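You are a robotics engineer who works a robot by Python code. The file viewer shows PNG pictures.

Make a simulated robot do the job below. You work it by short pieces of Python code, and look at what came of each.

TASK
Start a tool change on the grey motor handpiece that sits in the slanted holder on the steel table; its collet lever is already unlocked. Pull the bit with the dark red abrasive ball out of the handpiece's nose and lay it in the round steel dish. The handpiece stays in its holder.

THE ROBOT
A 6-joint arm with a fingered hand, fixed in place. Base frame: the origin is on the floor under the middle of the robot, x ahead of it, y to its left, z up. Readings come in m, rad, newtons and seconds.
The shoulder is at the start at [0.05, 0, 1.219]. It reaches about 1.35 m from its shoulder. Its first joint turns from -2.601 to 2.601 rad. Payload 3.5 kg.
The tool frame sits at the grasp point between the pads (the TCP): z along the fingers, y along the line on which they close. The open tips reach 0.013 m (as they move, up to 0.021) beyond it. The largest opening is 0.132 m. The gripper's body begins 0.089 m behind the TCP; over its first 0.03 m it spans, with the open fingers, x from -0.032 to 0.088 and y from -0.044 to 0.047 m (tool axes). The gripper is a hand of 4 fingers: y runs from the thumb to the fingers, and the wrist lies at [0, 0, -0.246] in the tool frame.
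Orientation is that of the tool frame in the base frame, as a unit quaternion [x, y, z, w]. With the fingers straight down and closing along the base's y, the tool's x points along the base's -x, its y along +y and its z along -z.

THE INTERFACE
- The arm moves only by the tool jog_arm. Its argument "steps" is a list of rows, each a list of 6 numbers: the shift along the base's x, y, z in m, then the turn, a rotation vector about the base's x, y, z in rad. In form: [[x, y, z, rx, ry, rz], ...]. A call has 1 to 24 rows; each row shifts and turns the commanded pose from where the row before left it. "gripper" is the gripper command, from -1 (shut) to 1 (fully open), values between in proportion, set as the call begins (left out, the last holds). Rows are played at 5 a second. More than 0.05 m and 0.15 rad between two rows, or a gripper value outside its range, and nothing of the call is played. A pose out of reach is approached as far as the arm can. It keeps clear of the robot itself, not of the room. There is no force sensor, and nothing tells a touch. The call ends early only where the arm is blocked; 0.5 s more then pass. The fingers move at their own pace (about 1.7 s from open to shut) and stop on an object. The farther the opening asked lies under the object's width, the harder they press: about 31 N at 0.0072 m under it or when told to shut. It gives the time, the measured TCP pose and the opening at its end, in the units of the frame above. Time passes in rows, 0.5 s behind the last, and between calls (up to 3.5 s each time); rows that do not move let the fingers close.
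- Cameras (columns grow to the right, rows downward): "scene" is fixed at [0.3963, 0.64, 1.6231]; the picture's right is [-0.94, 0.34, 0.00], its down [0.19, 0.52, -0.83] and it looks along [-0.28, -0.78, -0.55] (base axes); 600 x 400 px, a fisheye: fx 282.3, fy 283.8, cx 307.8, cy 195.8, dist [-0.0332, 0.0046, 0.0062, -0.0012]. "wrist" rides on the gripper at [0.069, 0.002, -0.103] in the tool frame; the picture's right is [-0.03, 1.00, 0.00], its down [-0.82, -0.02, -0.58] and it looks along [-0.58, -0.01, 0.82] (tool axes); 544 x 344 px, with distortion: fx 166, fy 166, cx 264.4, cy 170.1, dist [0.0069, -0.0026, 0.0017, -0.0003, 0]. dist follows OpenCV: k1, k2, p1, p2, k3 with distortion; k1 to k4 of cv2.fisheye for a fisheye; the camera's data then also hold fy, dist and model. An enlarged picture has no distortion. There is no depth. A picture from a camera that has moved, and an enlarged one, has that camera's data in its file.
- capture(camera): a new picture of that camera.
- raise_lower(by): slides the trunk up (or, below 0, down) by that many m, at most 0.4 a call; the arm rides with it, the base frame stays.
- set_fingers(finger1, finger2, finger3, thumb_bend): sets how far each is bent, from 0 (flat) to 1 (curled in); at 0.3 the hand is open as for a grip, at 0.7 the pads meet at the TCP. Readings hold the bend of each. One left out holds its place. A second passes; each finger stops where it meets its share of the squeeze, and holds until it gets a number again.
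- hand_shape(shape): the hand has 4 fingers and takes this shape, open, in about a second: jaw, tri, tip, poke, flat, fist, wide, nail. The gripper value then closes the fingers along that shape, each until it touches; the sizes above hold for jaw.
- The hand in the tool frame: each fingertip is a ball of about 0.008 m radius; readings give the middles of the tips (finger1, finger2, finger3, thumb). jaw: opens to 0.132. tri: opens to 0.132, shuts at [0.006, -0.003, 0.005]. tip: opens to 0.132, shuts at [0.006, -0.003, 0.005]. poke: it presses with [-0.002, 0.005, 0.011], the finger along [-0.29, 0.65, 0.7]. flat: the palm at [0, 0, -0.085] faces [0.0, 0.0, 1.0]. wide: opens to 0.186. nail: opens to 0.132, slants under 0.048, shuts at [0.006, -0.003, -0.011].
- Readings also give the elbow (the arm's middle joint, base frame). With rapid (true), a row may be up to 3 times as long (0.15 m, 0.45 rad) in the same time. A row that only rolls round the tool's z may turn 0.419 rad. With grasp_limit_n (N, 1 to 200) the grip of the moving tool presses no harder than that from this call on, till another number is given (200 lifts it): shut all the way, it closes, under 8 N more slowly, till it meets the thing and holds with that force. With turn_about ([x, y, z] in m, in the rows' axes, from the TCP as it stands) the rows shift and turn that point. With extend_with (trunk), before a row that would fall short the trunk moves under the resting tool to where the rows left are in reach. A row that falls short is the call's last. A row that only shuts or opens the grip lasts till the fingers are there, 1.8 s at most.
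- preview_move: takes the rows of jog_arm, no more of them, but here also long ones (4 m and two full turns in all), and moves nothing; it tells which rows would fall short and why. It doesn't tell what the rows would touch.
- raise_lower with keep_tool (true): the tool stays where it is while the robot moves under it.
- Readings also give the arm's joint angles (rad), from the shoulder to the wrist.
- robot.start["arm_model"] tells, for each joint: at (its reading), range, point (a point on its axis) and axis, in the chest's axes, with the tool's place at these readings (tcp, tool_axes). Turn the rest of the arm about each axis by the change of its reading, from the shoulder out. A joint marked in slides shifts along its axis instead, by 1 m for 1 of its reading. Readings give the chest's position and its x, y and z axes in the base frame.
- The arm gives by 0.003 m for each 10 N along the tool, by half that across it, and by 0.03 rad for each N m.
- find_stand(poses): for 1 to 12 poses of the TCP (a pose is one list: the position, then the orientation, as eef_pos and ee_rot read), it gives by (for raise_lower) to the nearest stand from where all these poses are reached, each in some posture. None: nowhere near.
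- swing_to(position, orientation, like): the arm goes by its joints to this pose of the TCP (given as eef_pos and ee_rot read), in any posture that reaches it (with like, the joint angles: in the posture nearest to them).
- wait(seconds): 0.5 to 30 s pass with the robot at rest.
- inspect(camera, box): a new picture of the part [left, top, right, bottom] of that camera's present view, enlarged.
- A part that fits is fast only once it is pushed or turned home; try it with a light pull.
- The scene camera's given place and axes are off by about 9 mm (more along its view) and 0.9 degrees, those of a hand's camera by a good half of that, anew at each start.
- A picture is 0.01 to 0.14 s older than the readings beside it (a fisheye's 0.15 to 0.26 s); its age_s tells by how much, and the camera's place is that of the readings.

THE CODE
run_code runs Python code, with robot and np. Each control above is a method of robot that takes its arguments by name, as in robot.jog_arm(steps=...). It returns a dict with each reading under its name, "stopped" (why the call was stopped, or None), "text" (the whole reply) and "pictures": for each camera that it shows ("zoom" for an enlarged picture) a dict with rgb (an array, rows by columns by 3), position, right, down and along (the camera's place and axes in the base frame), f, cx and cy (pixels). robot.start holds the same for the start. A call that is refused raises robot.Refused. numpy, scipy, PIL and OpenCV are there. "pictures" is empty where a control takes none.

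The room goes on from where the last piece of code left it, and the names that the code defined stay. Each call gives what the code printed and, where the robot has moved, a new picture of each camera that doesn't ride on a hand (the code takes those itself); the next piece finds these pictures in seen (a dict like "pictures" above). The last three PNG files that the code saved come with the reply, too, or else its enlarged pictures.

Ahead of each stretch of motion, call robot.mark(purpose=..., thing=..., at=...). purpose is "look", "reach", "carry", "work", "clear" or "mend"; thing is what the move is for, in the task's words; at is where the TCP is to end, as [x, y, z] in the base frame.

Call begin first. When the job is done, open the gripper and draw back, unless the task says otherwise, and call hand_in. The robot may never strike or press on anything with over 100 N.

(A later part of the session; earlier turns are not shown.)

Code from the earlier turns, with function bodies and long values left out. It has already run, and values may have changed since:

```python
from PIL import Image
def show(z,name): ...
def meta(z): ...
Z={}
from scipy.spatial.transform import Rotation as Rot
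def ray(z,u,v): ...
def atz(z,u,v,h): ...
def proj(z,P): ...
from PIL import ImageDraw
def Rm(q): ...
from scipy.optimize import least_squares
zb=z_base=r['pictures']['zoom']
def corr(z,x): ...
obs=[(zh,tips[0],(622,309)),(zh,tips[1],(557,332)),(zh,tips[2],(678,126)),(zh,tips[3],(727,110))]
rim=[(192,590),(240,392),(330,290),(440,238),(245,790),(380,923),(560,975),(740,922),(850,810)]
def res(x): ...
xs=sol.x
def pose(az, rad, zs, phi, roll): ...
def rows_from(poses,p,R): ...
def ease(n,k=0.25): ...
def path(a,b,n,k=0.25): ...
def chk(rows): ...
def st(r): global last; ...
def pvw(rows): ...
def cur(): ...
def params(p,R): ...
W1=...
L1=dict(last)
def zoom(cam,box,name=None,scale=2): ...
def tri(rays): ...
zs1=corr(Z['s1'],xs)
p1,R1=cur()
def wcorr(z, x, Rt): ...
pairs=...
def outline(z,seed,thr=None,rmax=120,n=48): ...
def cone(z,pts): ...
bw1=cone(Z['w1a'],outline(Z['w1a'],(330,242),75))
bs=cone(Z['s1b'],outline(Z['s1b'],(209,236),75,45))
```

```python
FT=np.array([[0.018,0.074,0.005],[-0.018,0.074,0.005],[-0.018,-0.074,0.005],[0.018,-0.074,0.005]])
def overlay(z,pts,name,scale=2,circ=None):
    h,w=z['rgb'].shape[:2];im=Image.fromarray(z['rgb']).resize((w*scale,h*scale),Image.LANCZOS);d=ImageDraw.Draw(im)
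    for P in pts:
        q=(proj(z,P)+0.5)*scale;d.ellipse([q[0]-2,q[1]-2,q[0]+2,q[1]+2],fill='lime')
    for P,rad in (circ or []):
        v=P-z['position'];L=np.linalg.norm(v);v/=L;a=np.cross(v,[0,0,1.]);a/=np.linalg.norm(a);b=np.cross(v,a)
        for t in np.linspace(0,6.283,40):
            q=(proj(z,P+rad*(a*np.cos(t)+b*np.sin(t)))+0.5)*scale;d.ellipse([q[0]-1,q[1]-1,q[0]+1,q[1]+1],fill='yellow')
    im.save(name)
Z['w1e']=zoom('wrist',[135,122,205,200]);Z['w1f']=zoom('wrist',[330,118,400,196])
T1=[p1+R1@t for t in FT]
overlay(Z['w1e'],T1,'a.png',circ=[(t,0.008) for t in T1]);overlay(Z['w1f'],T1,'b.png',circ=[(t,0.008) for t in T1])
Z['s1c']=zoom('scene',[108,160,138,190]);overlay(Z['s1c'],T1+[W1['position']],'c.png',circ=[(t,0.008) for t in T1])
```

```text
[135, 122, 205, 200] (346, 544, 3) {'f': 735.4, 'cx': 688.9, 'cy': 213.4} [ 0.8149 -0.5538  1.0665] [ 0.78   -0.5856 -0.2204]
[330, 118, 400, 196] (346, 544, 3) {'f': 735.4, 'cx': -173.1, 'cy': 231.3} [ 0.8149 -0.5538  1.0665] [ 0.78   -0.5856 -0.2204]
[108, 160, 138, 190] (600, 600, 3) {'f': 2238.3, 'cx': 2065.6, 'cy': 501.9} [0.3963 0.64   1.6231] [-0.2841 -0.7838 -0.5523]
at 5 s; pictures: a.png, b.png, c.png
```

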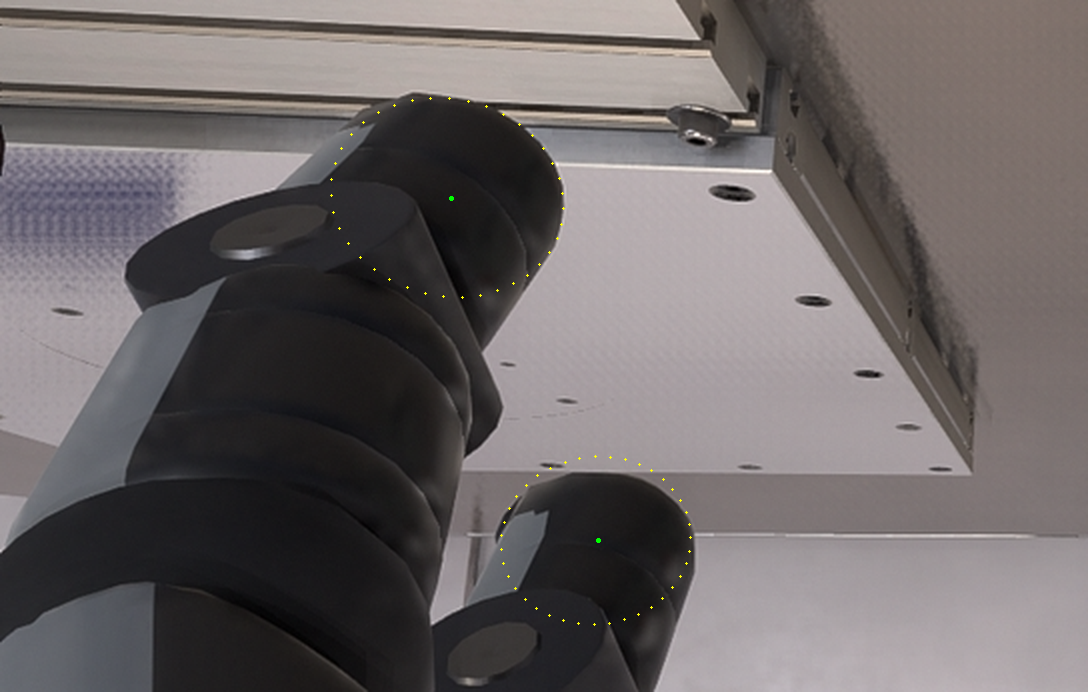

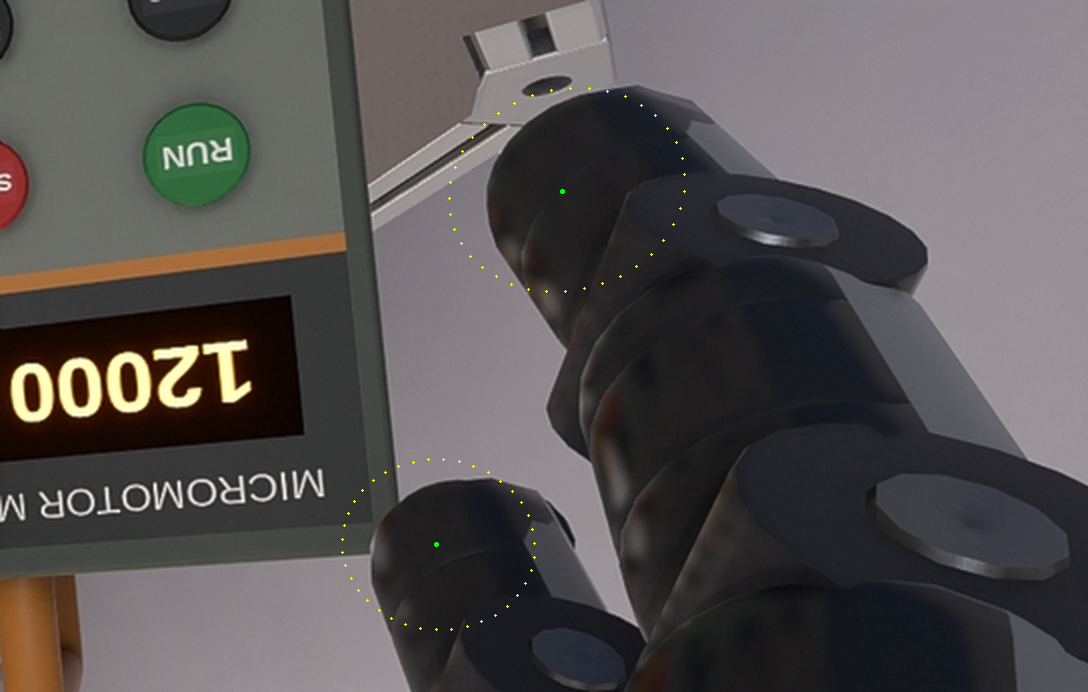

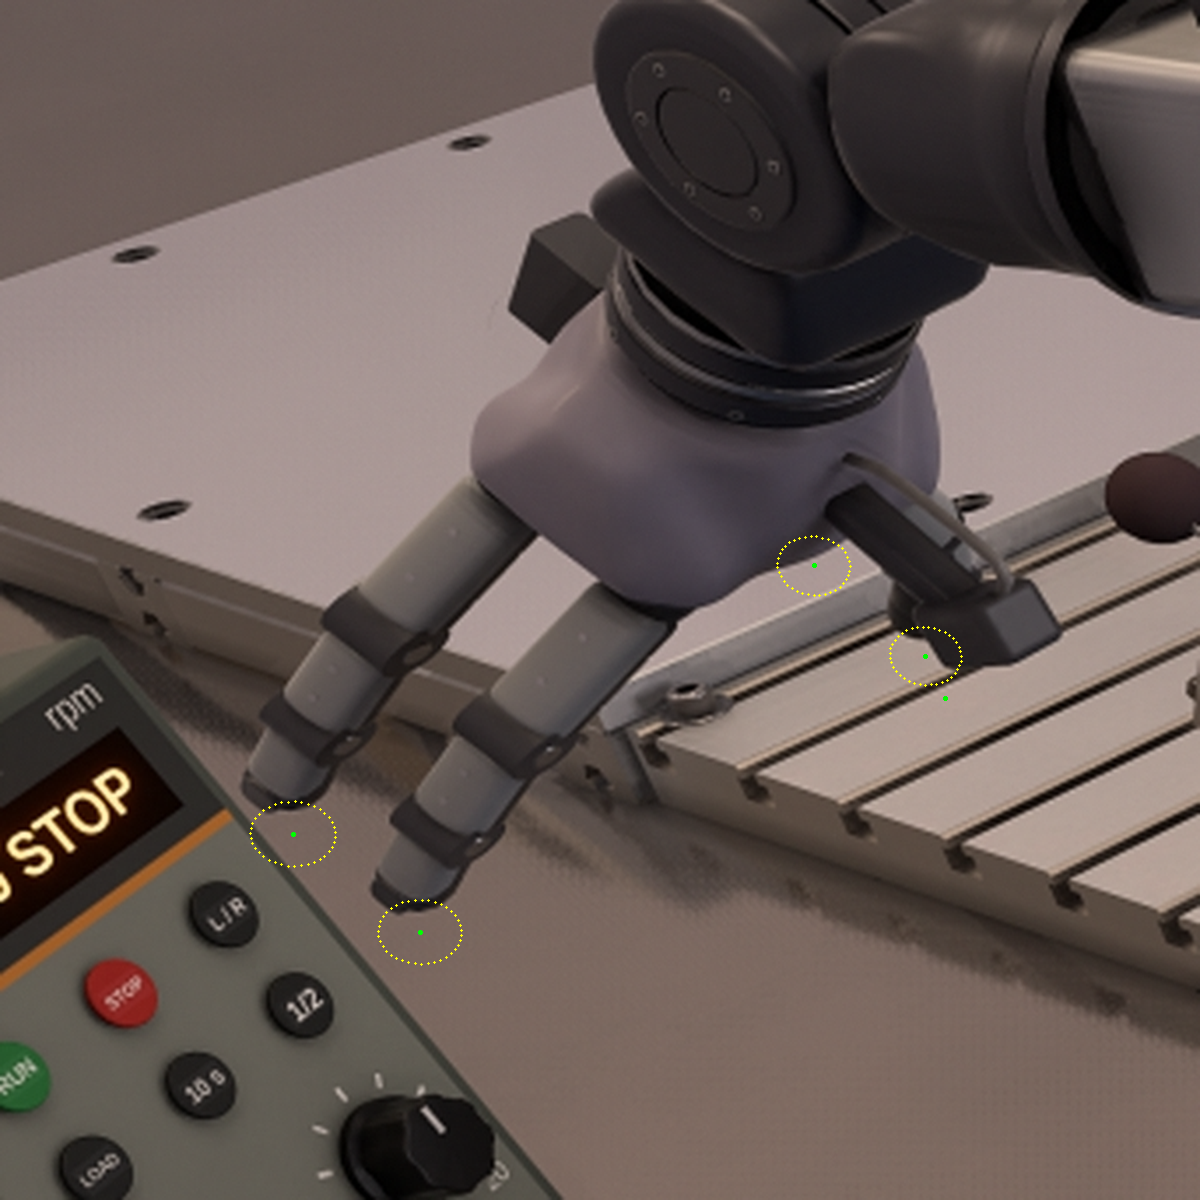

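```python
Rt={k:R1 for k in Z if k.startswith('w1')}
def view(k,x):
    return wcorr(Z[k],x[6:12],Rt[k]) if k in Rt else corr(Z[k],x[:6])
def px(u): return (u[0]/2-0.25,u[1]/2-0.25)
tracks=[[(a,px(ua),1.5),(b,px(ub),1.5)] for a,ua,b,ub in pairs]
tracks[7]=[('s1c',px((688,690)),1.5),('w1e',px((698,140)),1.5)]
tracks.append([('s1c',px((164,510)),1),('w1e',px((732,193)),1)])
tracks.append([('s1b',tuple(bs[0]),0.5),('w1a',tuple(bw1[0]),0.5)])
Z['base']=zb
known=[('w1e',T1[3],px((449,196)),3),('w1e',T1[2],px((600,556)),3),('w1f',T1[0],px((600,188)),3),('w1f',T1[1],px((466,563)),3),
('s1c',T1[0],px((420,876)),3),('s1c',T1[1],px((292,777)),3),('s1c',T1[3],px((925,603)),4)]+[('hand',P,px(uv),2) for _,P,uv in obs]
def res(x):
    e=[];V={k:view(k,x) for k in Z}
    for tr in tracks:
        P=wtri(tr,V)
        for k,uv,sg in tr: e+=list((proj(V[k],P)-uv)/sg)
    for k,P,uv,sg in known: e+=list((proj(V[k],P)-uv)/sg)
    for u,v in rim:
        P=atz(V['base'],u/2,v/2,0.025);e.append((np.hypot(P[0],P[1])-x[12])/0.004)
    return np.r_[e,x[:3]/0.012,x[3:6]/0.007,x[6:9]/0.007,x[9:12]/0.004]
def wtri(tr,V):
    rays=[ray(V[k],*uv) for k,uv,_ in tr];P,_=tri(rays)
    A=np.zeros((3,3));b=np.zeros(3)
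    for (o,d),(k,uv,sg) in zip(rays,tr):
        w=(V[k]['f']/((P-o)@V[k]['along'])/sg)**2;M=w*(np.eye(3)-np.outer(d,d));A+=M;b+=M@o
    return np.linalg.solve(A,b)
sol=least_squares(res,np.r_[xs[:6],np.zeros(6),0.24],loss='soft_l1');X=sol.x;print(X,np.round(sol.fun,1))
V={k:view(k,X) for k in Z}
for tr in tracks: print(wtri(tr,V))
ball=wtri(tracks[-1],V);print('R',np.linalg.norm(ball-V['w1a']['position'])*np.sin(bw1[1]),np.linalg.norm(ball-V['s1b']['position'])*np.sin(bs[1]))
rimS=[('hp',(238,150)),('hp',(262,115)),('hp',(300,99)),('hp',(380,87)),('hp',(430,91)),('hp',(456,108)),('hp',(440,133)),('hp',(390,157)),('hp',(330,170)),('hp',(270,169))]
rimW=[('w1c',px(u)) for u in[(60,158),(290,187),(560,250),(750,305),(980,393),(880,547),(640,513),(350,447),(70,355)]]+[('w1b',px((24,452)))]
def rr(y):
    return [np.hypot(*(atz(V[k],*uv,y[2])[:2]-y[:2]))-y[3] for k,uv in rimS+rimW]
sd=least_squares(rr,[0.8,-1.1,0.86,0.06]);print(sd.x,np.hypot(sd.x[0]-.05,sd.x[1]),np.round(sd.fun*1000,1))
```

```text
[ 0.0035 -0.0054  0.0055 -0.0156  0.0157 -0.0011  0.0254 -0.0096  0.0143
  0.0001  0.0036  0.0037  0.2404] [ 0.  -0.1  0.  -0.2 -0.1 -0.3  0.1 -0.5 -0.  -0.1  0.  -0.2  0.1  0.
  0.  -0.  -0.  -0.1  0.  -0.3 -0.  -0.1 -0.  -0.2 -0.  -0.1 -0.  -0.2
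  1.  -4.8  3.7 -4.5  0.4 -0.8  0.7 -0.5  0.2  1.  -0.3  0.6  0.1 -0.1
  0.  -0.2  0.9 -0.9  1.2 -0.2 -0.1 -0.8  0.1 -0.6  0.3  1.4 -1.9  3.5
  0.5  0.3 -0.1  0.  -1.1  1.9 -0.2 -1.5  0.   1.3  0.1 -0.6 -0.9  1.7
 -0.5  2.  -1.1  1.5  0.3 -0.   0.9 -0.3  0.   0.8  0.   1.6 -0.5 -0.4
  0.2  0.9  0.5 -0.1 -0.5 -0.5  0.6  0.3 -0.4  0.5 -2.2  2.2 -0.2  3.6
 -1.4  2.   0.   0.9  0.9]
[ 1.0744 -0.6731  0.9479]
[ 1.0618 -0.7114  0.9482]
[ 1.0556 -0.7103  0.9168]
[ 1.0682 -0.671   0.9171]
[ 1.08   -0.6318  0.9177]
[ 1.0644 -0.6544  0.8667]
[ 1.0739 -0.6233  0.867 ]
[ 1.1099 -1.1616  0.7931]
[ 0.8301 -0.7904  0.9059]
[ 0.8093 -0.7688  0.9514]
[ 0.8217 -0.7797  0.9634]
[ 0.8245 -0.7929  0.8428]
[ 0.7765 -0.7967  0.9526]
[ 3.5001 -5.955  -1.06  ]
[ 0.8372 -0.8314  0.98  ]
R 0.013674561403304695 0.014280780669028643
[ 0.7853 -1.0999  0.8957  0.0719] 1.323029825280879 [-0.9  2.2  2.1 -3.2 -1.1  4.1  5.9  6.1  4.7  1.4 -3.  -1.8 -3.3 -3.6
 -4.1  2.   1.4 -0.6 -4.1 -4.3]
at 5 s; pictures: none, as the robot has not moved
```

```python
tracks.pop(-2)
Z['w1g']=zoom('wrist',[110,0,210,140],'a.png')
Z['s1d']=zoom('scene',[122,170,162,200],'b.png')
Rt={k:R1 for k in Z if k.startswith('w1')}
sol=least_squares(res,np.r_[xs[:6],np.zeros(6),0.24],loss='soft_l1');X=sol.x;print(X,np.round(sol.fun,1))
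V={k:view(k,X) for k in Z}
for tr in tracks: print(wtri(tr,V))
ball=wtri(tracks[-1],V);print('R',np.linalg.norm(ball-V['w1a']['position'])*np.sin(bw1[1]),np.linalg.norm(ball-V['s1b']['position'])*np.sin(bs[1]))
sd=least_squares(rr,[0.8,-1.1,0.86,0.06]);print(sd.x,np.hypot(sd.x[0]-.05,sd.x[1]),np.round(sd.fun*1000,1))
```

```text
[110, 0, 210, 140] (346, 544, 3) {'f': 408.6, 'cx': 528.5, 'cy': 419.7} [ 0.8149 -0.5538  1.0665] [ 0.78   -0.5856 -0.2204]
[122, 170, 162, 200] (600, 600, 3) {'f': 2238.3, 'cx': 1826.7, 'cy': 401.9} [0.3963 0.64   1.6231] [-0.2841 -0.7838 -0.5523]
[ 0.0015 -0.0014  0.003  -0.0074  0.0159 -0.0051 -0.0024  0.0051  0.0044
 -0.0013 -0.0014  0.0022  0.2404] [ 0.1  0.   0.   0.   0.1 -0.1  0.  -0.1  0.2  0.1  0.   0.1  0.3  0.1
  0.   0.2  0.1 -0.1  0.  -0.1  0.1  0.   0.   0.   0.1  0.   0.  -0.
  0.1 -0.2  0.  -0.2  0.2 -0.1  0.1 -0.1  0.1  0.7 -0.3  0.4  0.  -0.3
  0.1 -0.3  0.1  0.  -0.  -0.  -0.1 -1.   0.2 -0.7  0.1 -0.1 -0.2 -0.2
 -0.1  2.  -0.2 -0.1 -0.1  0.3  0.2 -2.  -0.4  0.   0.   0.3 -0.6  0.5
  0.5 -0.4  1.  -0.6  0.2  0.4  0.3  1.1 -0.3 -0.   0.6  1.3  0.5 -0.3
 -0.8 -0.9  0.1  0.1 -0.1  0.3 -1.1  2.3 -0.7 -0.3  0.7  0.6 -0.3 -0.3
  0.6]
[ 1.0723 -0.6674  0.9479]
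[ 1.0594 -0.705   0.9484]
[ 1.0526 -0.703   0.9177]
[ 1.0655 -0.6647  0.9177]
[ 1.0774 -0.6259  0.9182]
[ 1.0611 -0.6472  0.8682]
[ 1.0706 -0.6164  0.8684]
[ 1.0747 -1.0679  0.8288]
[ 0.8328 -0.7943  0.9015]
[ 0.8117 -0.7719  0.9483]
[ 0.8245 -0.7844  0.9595]
[ 0.8265 -0.7934  0.84  ]
[ 0.7793 -0.802   0.9487]
[ 0.8421 -0.8431  0.9732]
R 0.014166816091857206 0.014371995179275909
[ 0.7974 -1.1604  0.8682  0.0756] 1.3802953386071124 [-0.1  5.   5.3 -1.4 -1.8  0.5  0.6  0.8  0.8 -0.2  1.9  1.4 -1.6 -2.6
 -3.3 -2.  -2.7 -2.1 -1.3  2.9]
at 5 s; pictures: a.png, b.png
```

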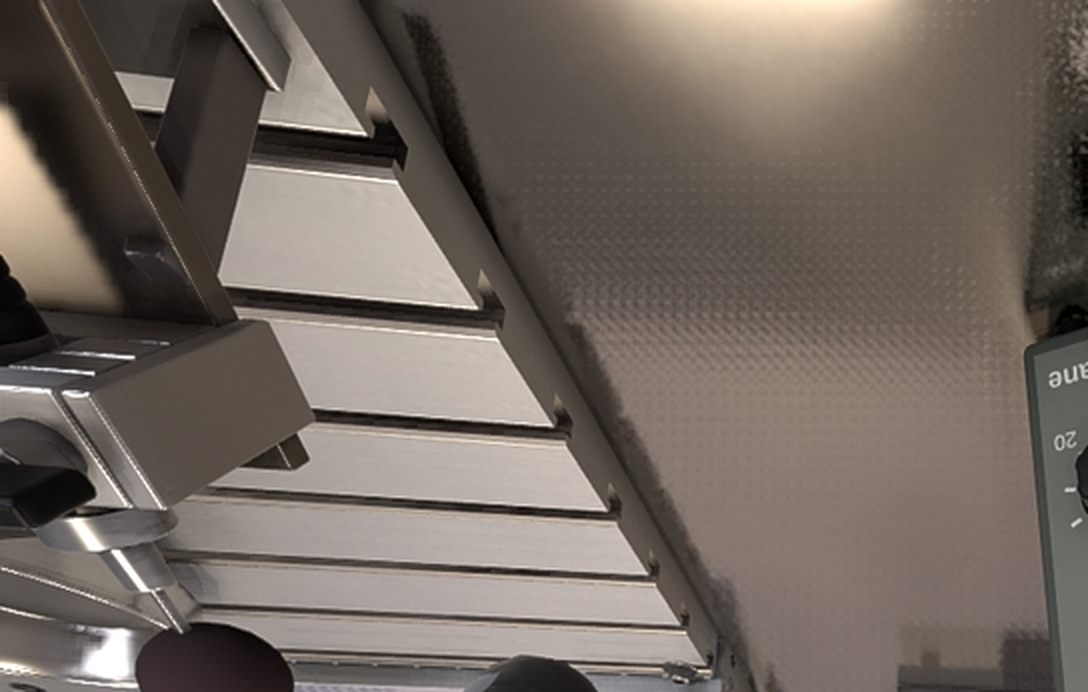

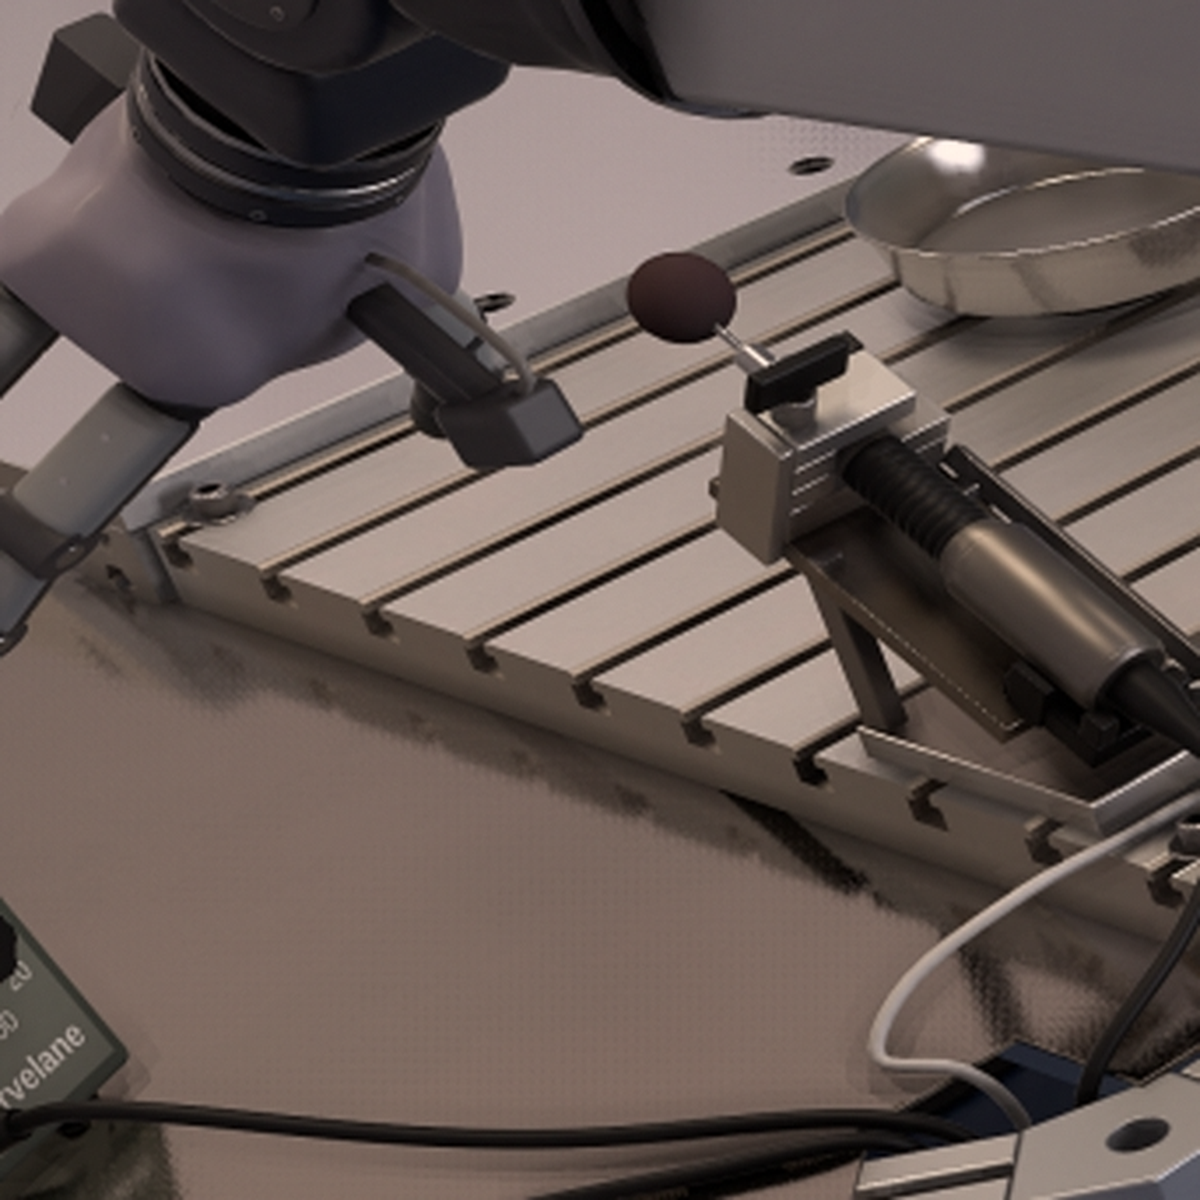

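```python
def unit(v): v=np.array(v,float);return v/np.linalg.norm(v)
def plane(z,u1,u2): return unit(np.cross(ray(z,*px(u1))[1],ray(z,*px(u2))[1]))
nw=unit(plane(V['w1b'],(20,46),(213,302))+plane(V['w1b'],(182,57),(330,282)))
ns=plane(V['s1b'],(418.5,473.5),(866,858))
a=unit(np.cross(nw,ns));a*=np.sign(a[2]);print(a,np.degrees(np.arcsin(a[2])),np.degrees(np.arctan2(a[1],a[0])),'ball off plane',(ball-V['w1b']['position'])@nw)
# plate edge direction
e1=atz(V['s1d'],*px((185,540)),0.83);e2=atz(V['s1d'],*px((1050,822)),0.83);print('edge az',np.degrees(np.arctan2(*(e1-e2)[1::-1])))
e1=atz(V['w1g'],*px((397,180)),0.83);e2=atz(V['w1g'],*px((685,630)),0.83);print('edge az',np.degrees(np.arctan2(*(e2-e1)[1::-1])),e1,e2,np.linalg.norm(e2-e1)/5)
for nm,u in dict(nose=(542,312),ring=(462,215)).items():
    o,d=ray(V['w1a'],*px(u));P,er=tri([(o,d),(ball,a)]);print(nm,(P-ball)@a,er)
def grasp(ball,a,alpha,lam,b):
    t=unit(np.cross([0,0,1.],a));n=np.cross(a,t);m=n*np.cos(lam)+t*np.sin(lam)
    zt=-m*np.sin(alpha)-a*np.cos(alpha);yt=t*np.cos(lam)-n*np.sin(lam);xt=np.cross(yt,zt)
    R=np.c_[xt,yt,zt];return ball-R@b,R
def ik(p,R):
    W=p-0.2464*R[:,2];az=np.arctan2(W[1],W[0]-0.05);rad=np.hypot(W[1],W[0]-0.05)
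    e=np.array([np.cos(az),np.sin(az),0]);t=np.array([-e[1],e[0],0]);up=np.array([0,0,1.]);zt=R[:,2]
    j6=-np.arccos(zt@e);j5=np.arctan2(zt@t,-zt@up)
    Q=Rot.from_rotvec(e*j5).as_matrix()@pose(az,rad,W[2],-j6,0)[1]
    roll=Rot.from_matrix(Q.T@R).as_rotvec()[2]
    ex=rad-0.916
    return [-az,0,0.193+ex/2,0.2425+ex/2,j5,j6,-1.571+roll],rad,W[2]
def fk(q,zs):
    az=-q[0];rad=0.916+q[2]+q[3]-0.4355;e=np.array([np.cos(az),np.sin(az),0])
    R=Rot.from_rotvec(e*q[4]).as_matrix()@pose(az,rad,zs,-q[5],q[6]+1.571)[1]
    return np.array([0.05,0,zs])+e*rad+0.2464*R[:,2],R
print(ik(*cur()),last['joint angles'])
bt=np.array([-0.021,0,0.011])
for al in(80,88):
  for lam in(25,30,42):
    pg,Rg=grasp(ball,a,np.radians(al),np.radians(lam),bt);q,rad,zs_=ik(pg,Rg);print(al,lam,pg,np.round(q,3),round(rad,3),round(zs_,3))
zf=corr(Z['hp'],X[:6])
for nm,u in dict(pin=(564,212),plateL=(455,270),plateF=(530,290)).items(): P=atz(zf,*u,0.84 if nm=='pin' else 0.83);print(nm,P,np.degrees(np.arctan2(P[1],P[0]-.05)),np.hypot(P[1],P[0]-.05),[proj(zf,P+[0,0,h]) for h in(0.03,0.04)])
```

```text
[ 0.5915 -0.5946  0.5446] 33.00015093108029 -45.148661279840326 ball off plane 0.00011462725996725425
edge az -44.30073871701913
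edge az -45.078678303843674 [ 0.8518 -0.8083  0.83  ] [ 1.0391 -0.9961  0.83  ] 0.053036616526977574
nose -0.025500168200231123 [0.0001098176252048892, 0.00010981762520495536]
ring -0.038185613973448274 [0.0005652564106328026, 0.0005652564106326121]
([np.float64(0.6298050214629112), 0, np.float64(0.185374384128411), np.float64(0.234874384128411), np.float64(0.0018939508986678837), np.float64(-0.8382923546950946), np.float64(-1.5702170664475639)], np.float64(0.900748768256822), np.float64(1.219598624609775)) [0.628, 0.0, 0.19, 0.23, 0.002, -0.838, -1.567]
80 25 [ 0.8303 -0.8226  0.974 ] [ 0.716  0.     0.261  0.311 -0.481 -1.256 -1.256] 1.052 1.182
80 30 [ 0.8313 -0.822   0.9735] [ 0.698  0.     0.265  0.314 -0.57  -1.294 -1.199] 1.06 1.173
80 42 [ 0.8338 -0.821   0.972 ] [ 0.659  0.     0.276  0.325 -0.769 -1.404 -1.089] 1.081 1.147
88 25 [ 0.8294 -0.8233  0.9709] [ 0.714  0.     0.246  0.295 -0.529 -1.125 -1.236] 1.022 1.163
88 30 [ 0.8302 -0.8228  0.9705] [ 0.695  0.     0.25   0.299 -0.626 -1.166 -1.178] 1.029 1.154
88 42 [ 0.8322 -0.822   0.9693] [ 0.655  0.     0.261  0.31  -0.838 -1.284 -1.071] 1.051 1.127
pin [ 0.6446 -1.0135  0.84  ] -59.60185906198965 1.1750360171549386 [array([553.2036, 175.8606]), array([549.5227, 163.626 ])]
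plateL [ 0.7183 -0.9651  0.83  ] -55.30048347004428 1.1739120527099 [array([442.7313, 233.2557]), array([438.5434, 220.8129])]
plateF [ 0.6658 -0.9153  0.83  ] -56.06626566173304 1.1031952449413642 [array([518.3178, 252.8976]), array([514.332 , 240.3312])]
at 5 s; pictures: none, as the robot has not moved
```

```python
ALPHA,LAM=np.radians(82),np.radians(30)
pg,Rg=grasp(ball,a,ALPHA,LAM,bt);qg,rad,zsg=ik(pg,Rg)
zs_now=ik(*cur())[2];pp,RR=fk(qg,zs_now);print(pp,pg,qg,zsg)
q0=np.array(ik(*cur())[0]);hnd=np.array([0.818,-0.79,0.985])
for t in np.linspace(0,1,9):
    p_,R_=fk(q0+(np.array(qg)-q0)*t,zs_now);T=[p_+R_@f for f in list(FT)+[np.array([0.075,0,-0.103])]]
    print(round(t,2),p_,'ball',round(min(np.linalg.norm(x-ball) for x in T),3),'knob',round(min(np.linalg.norm(x-hnd) for x in T),3),'minz',round(min(x[2] for x in T),3))
def swing(p,R,q):
    st(robot.swing_to(position=[float(v) for v in p],orientation=[float(v) for v in Rot.from_matrix(R).as_quat()],like=[float(v) for v in q]))
robot.mark(purpose='reach',thing='bit with the dark red abrasive ball',at=[float(v) for v in pg])
swing(pp,RR,qg)
L2=dict(last);p2,R2=cur()
W2=robot.capture(camera='wrist')['pictures']['wrist'];print(meta(W2))
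overlay(wcorr(W2,X[6:12],R2),[ball,ball-a*0.0255],'a.png',circ=[(ball,0.0143)])
```

```text
[ 0.831  -0.8222  1.0237] [ 0.831  -0.8222  0.9727] [np.float64(0.6967318314922438), 0, np.float64(0.26087820555162144), np.float64(0.31037820555162143), np.float64(-0.5836160029178623), np.float64(-1.2621376539080984), np.float64(-1.194703774177051)] 1.1686392590373555
0.0 [ 0.9113 -0.6273  1.0364] ball 0.167 knob 0.122 minz 1.02
0.12 [ 0.9049 -0.6511  1.0284] ball 0.143 knob 0.098 minz 1.01
0.25 [ 0.8971 -0.6754  1.0221] ball 0.121 knob 0.075 minz 1.001
0.38 [ 0.8881 -0.7     1.0175] ball 0.1 knob 0.054 minz 0.993
0.5 [ 0.8781 -0.7248  1.0148] ball 0.084 knob 0.039 minz 0.987
0.62 [ 0.8672 -0.7497  1.0141] ball 0.075 knob 0.039 minz 0.983
0.75 [ 0.8556 -0.7743  1.0153] ball 0.077 knob 0.053 minz 0.98
0.88 [ 0.8435 -0.7985  1.0185] ball 0.089 knob 0.075 minz 0.98
1.0 [ 0.831  -0.8222  1.0237] ball 0.072 knob 0.062 minz 0.981
None
time_s: 6.4
eef_pos: [0.8298, -0.822, 1.0226]
ee_rot: [0.447, 0.835, -0.305, 0.098]
grip_width: 0.1319
shape: jaw
bend: [0.3, 0.3, 0.3, 0.3]
fingertips: [[0.0175, 0.0744, 0.0044], [-0.0183, 0.0748, 0.0051], [-0.0179, -0.0737, 0.0049], [0.0174, -0.0733, 0.0054]]
joint angles: [0.696, 0.0, 0.269, 0.304, -0.586, -1.267, -1.192]
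elbow: [0.7829, -0.6109, 1.2175]
trunk travel left (down, up): [-0.884, 0.086]
chest position: [0.0005, 0.0011, 1.2199]
chest axes: [[1.0, -0.0001, -0.0001], [0.0001, 1.0, -0.0001], [0.0001, 0.0001, 1.0]]
{'position': array([ 0.8022, -0.7124,  1.0752]), 'right': array([ 0.8213,  0.3972, -0.4095]), 'down': array([ 0.5198, -0.2249,  0.8242]), 'along': array([ 0.2353, -0.8897, -0.3912]), 'f': 166.0, 'cx': 264.4, 'cy': 170.1, 'fy': 166.0, 'dist': array([ 0.0069, -0.0026,  0.0017, -0.0003,  0.    ]), 'model': 'radial', 'age_s': 0.079}
at 6 s; pictures: scene, a.png
```

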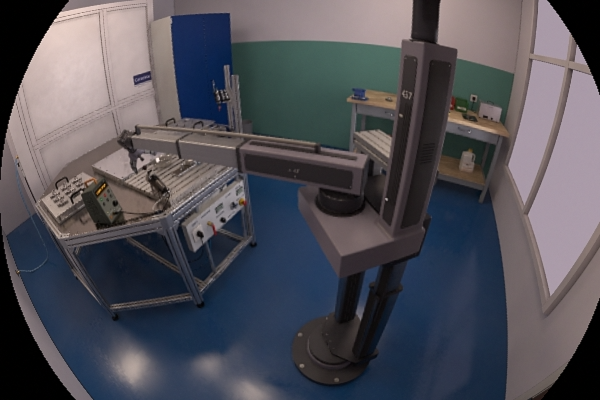

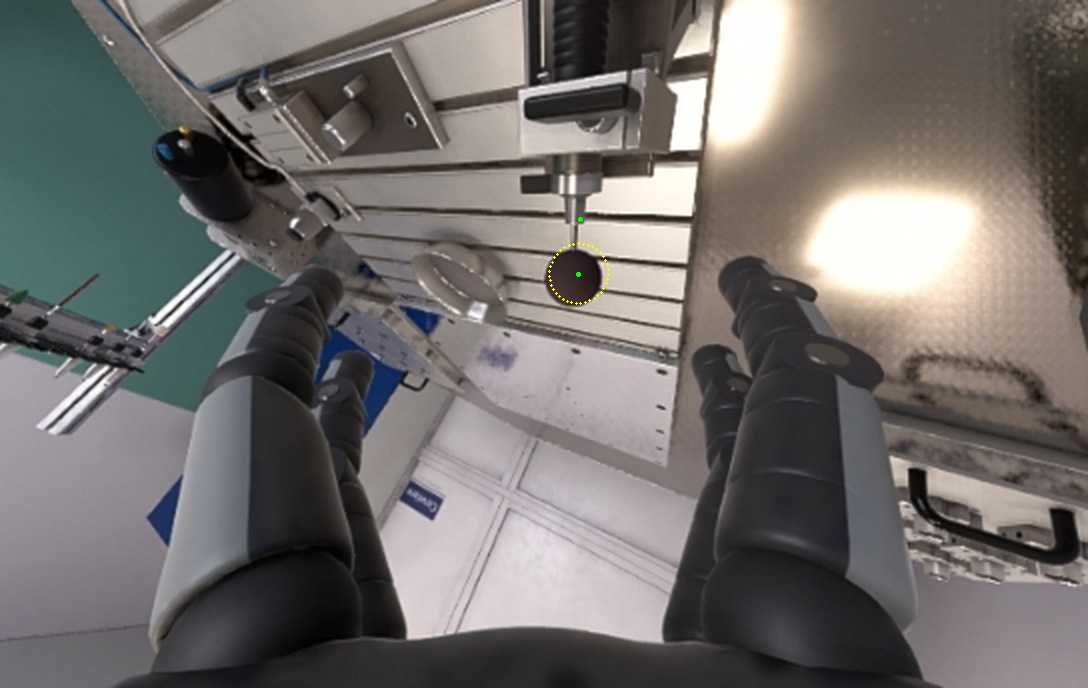

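```python
Z['w2a']=zoom('wrist',[245,70,330,160],'a.png')
Z['w2b']=zoom('wrist',[195,112,265,170],'b.png')
Z['w2c']=zoom('wrist',[130,0,370,150],'c.png')
```

```text
[245, 70, 330, 160] (346, 544, 3) {'f': 636.5, 'cx': 183.3, 'cy': 384.2} [ 0.8022 -0.7124  1.0752] [ 0.2353 -0.8897 -0.3912]
[195, 112, 265, 170] (346, 544, 3) {'f': 987.0, 'cx': 476.2, 'cy': 346.0} [ 0.8022 -0.7124  1.0752] [ 0.2353 -0.8897 -0.3912]
[130, 0, 370, 150] (346, 544, 3) {'f': 376.6, 'cx': 304.3, 'cy': 388.8} [ 0.8022 -0.7124  1.0752] [ 0.2353 -0.8897 -0.3912]
at 6 s; pictures: a.png, b.png, c.png
```

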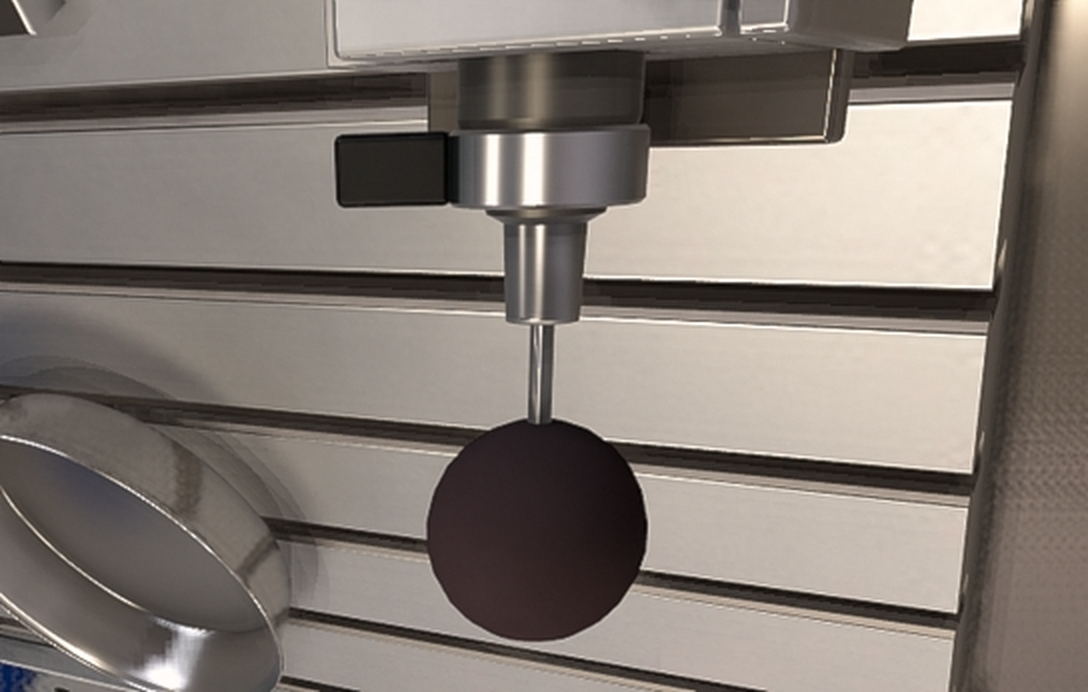

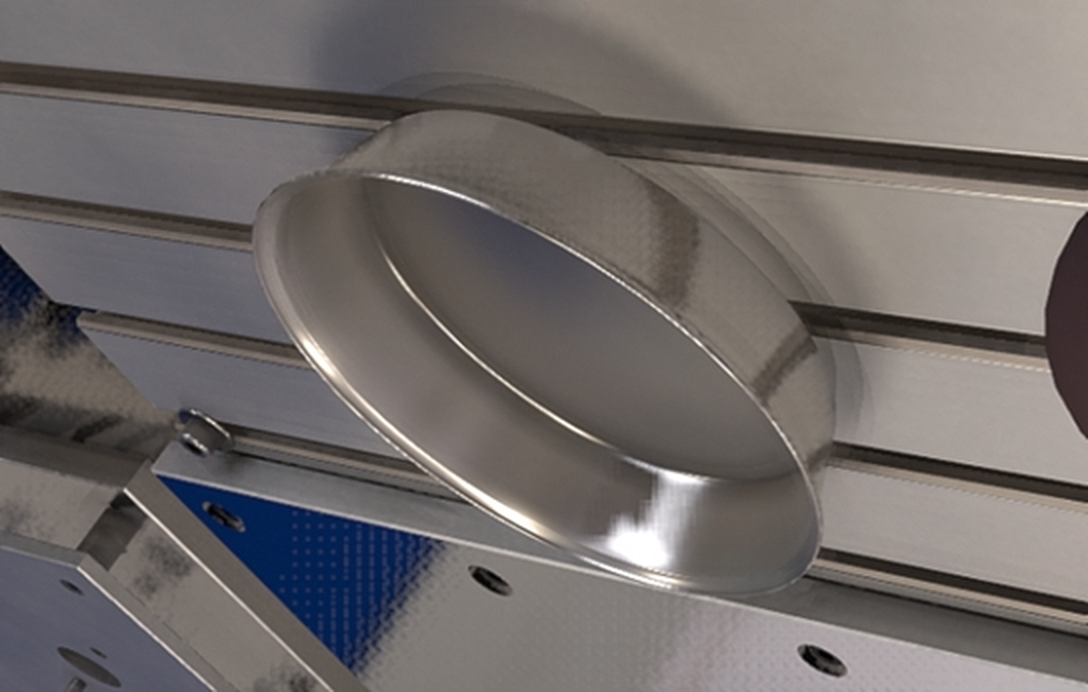

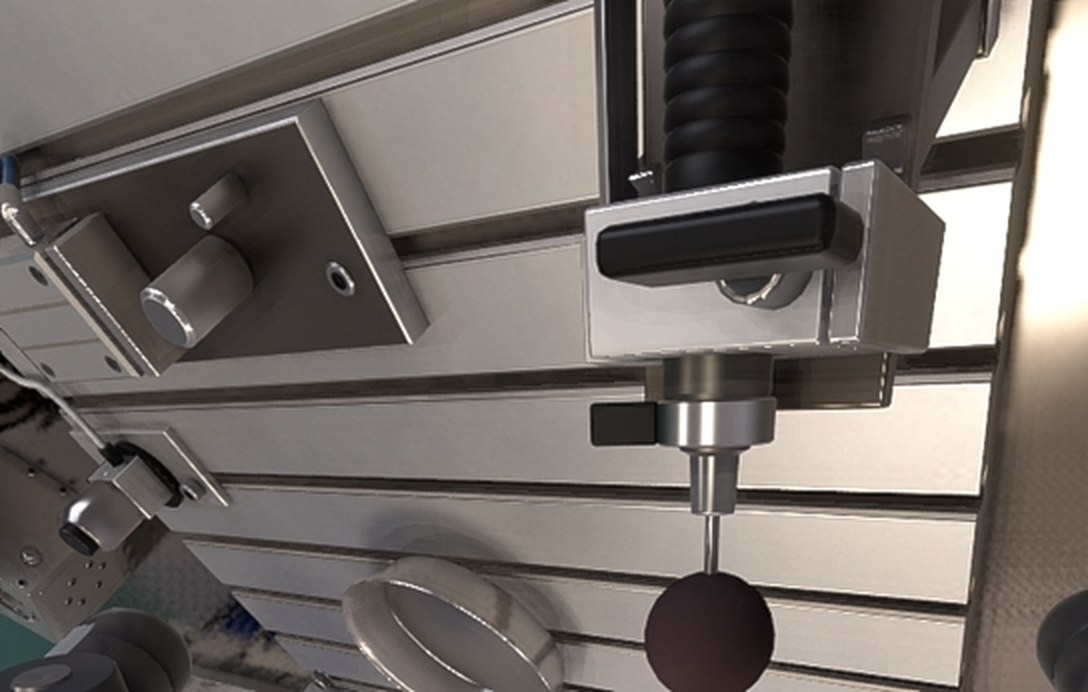

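```python
Z['w2d']=zoom('wrist',[270,110,380,200],'a.png')
Z['w2e']=zoom('wrist',[250,0,360,85],'b.png')
Z['s2']=zoom('scene',[122,145,165,188],'c.png')
for k in Z:
    if k.startswith('w2'): Rt[k]=R2
```

```text
[270, 110, 380, 200] (346, 544, 3) {'f': 636.5, 'cx': 39.8, 'cy': 230.9} [ 0.8022 -0.7124  1.0752] [ 0.2353 -0.8897 -0.3912]
[250, 0, 360, 85] (346, 544, 3) {'f': 673.0, 'cx': 107.3, 'cy': 690.8} [ 0.8022 -0.7124  1.0752] [ 0.2353 -0.8897 -0.3912]
[122, 145, 165, 188] (600, 600, 3) {'f': 2238.3, 'cx': 1820.9, 'cy': 577.2} [0.3963 0.64   1.6231] [-0.2841 -0.7838 -0.5523]
at 6 s; pictures: a.png, b.png, c.png
```

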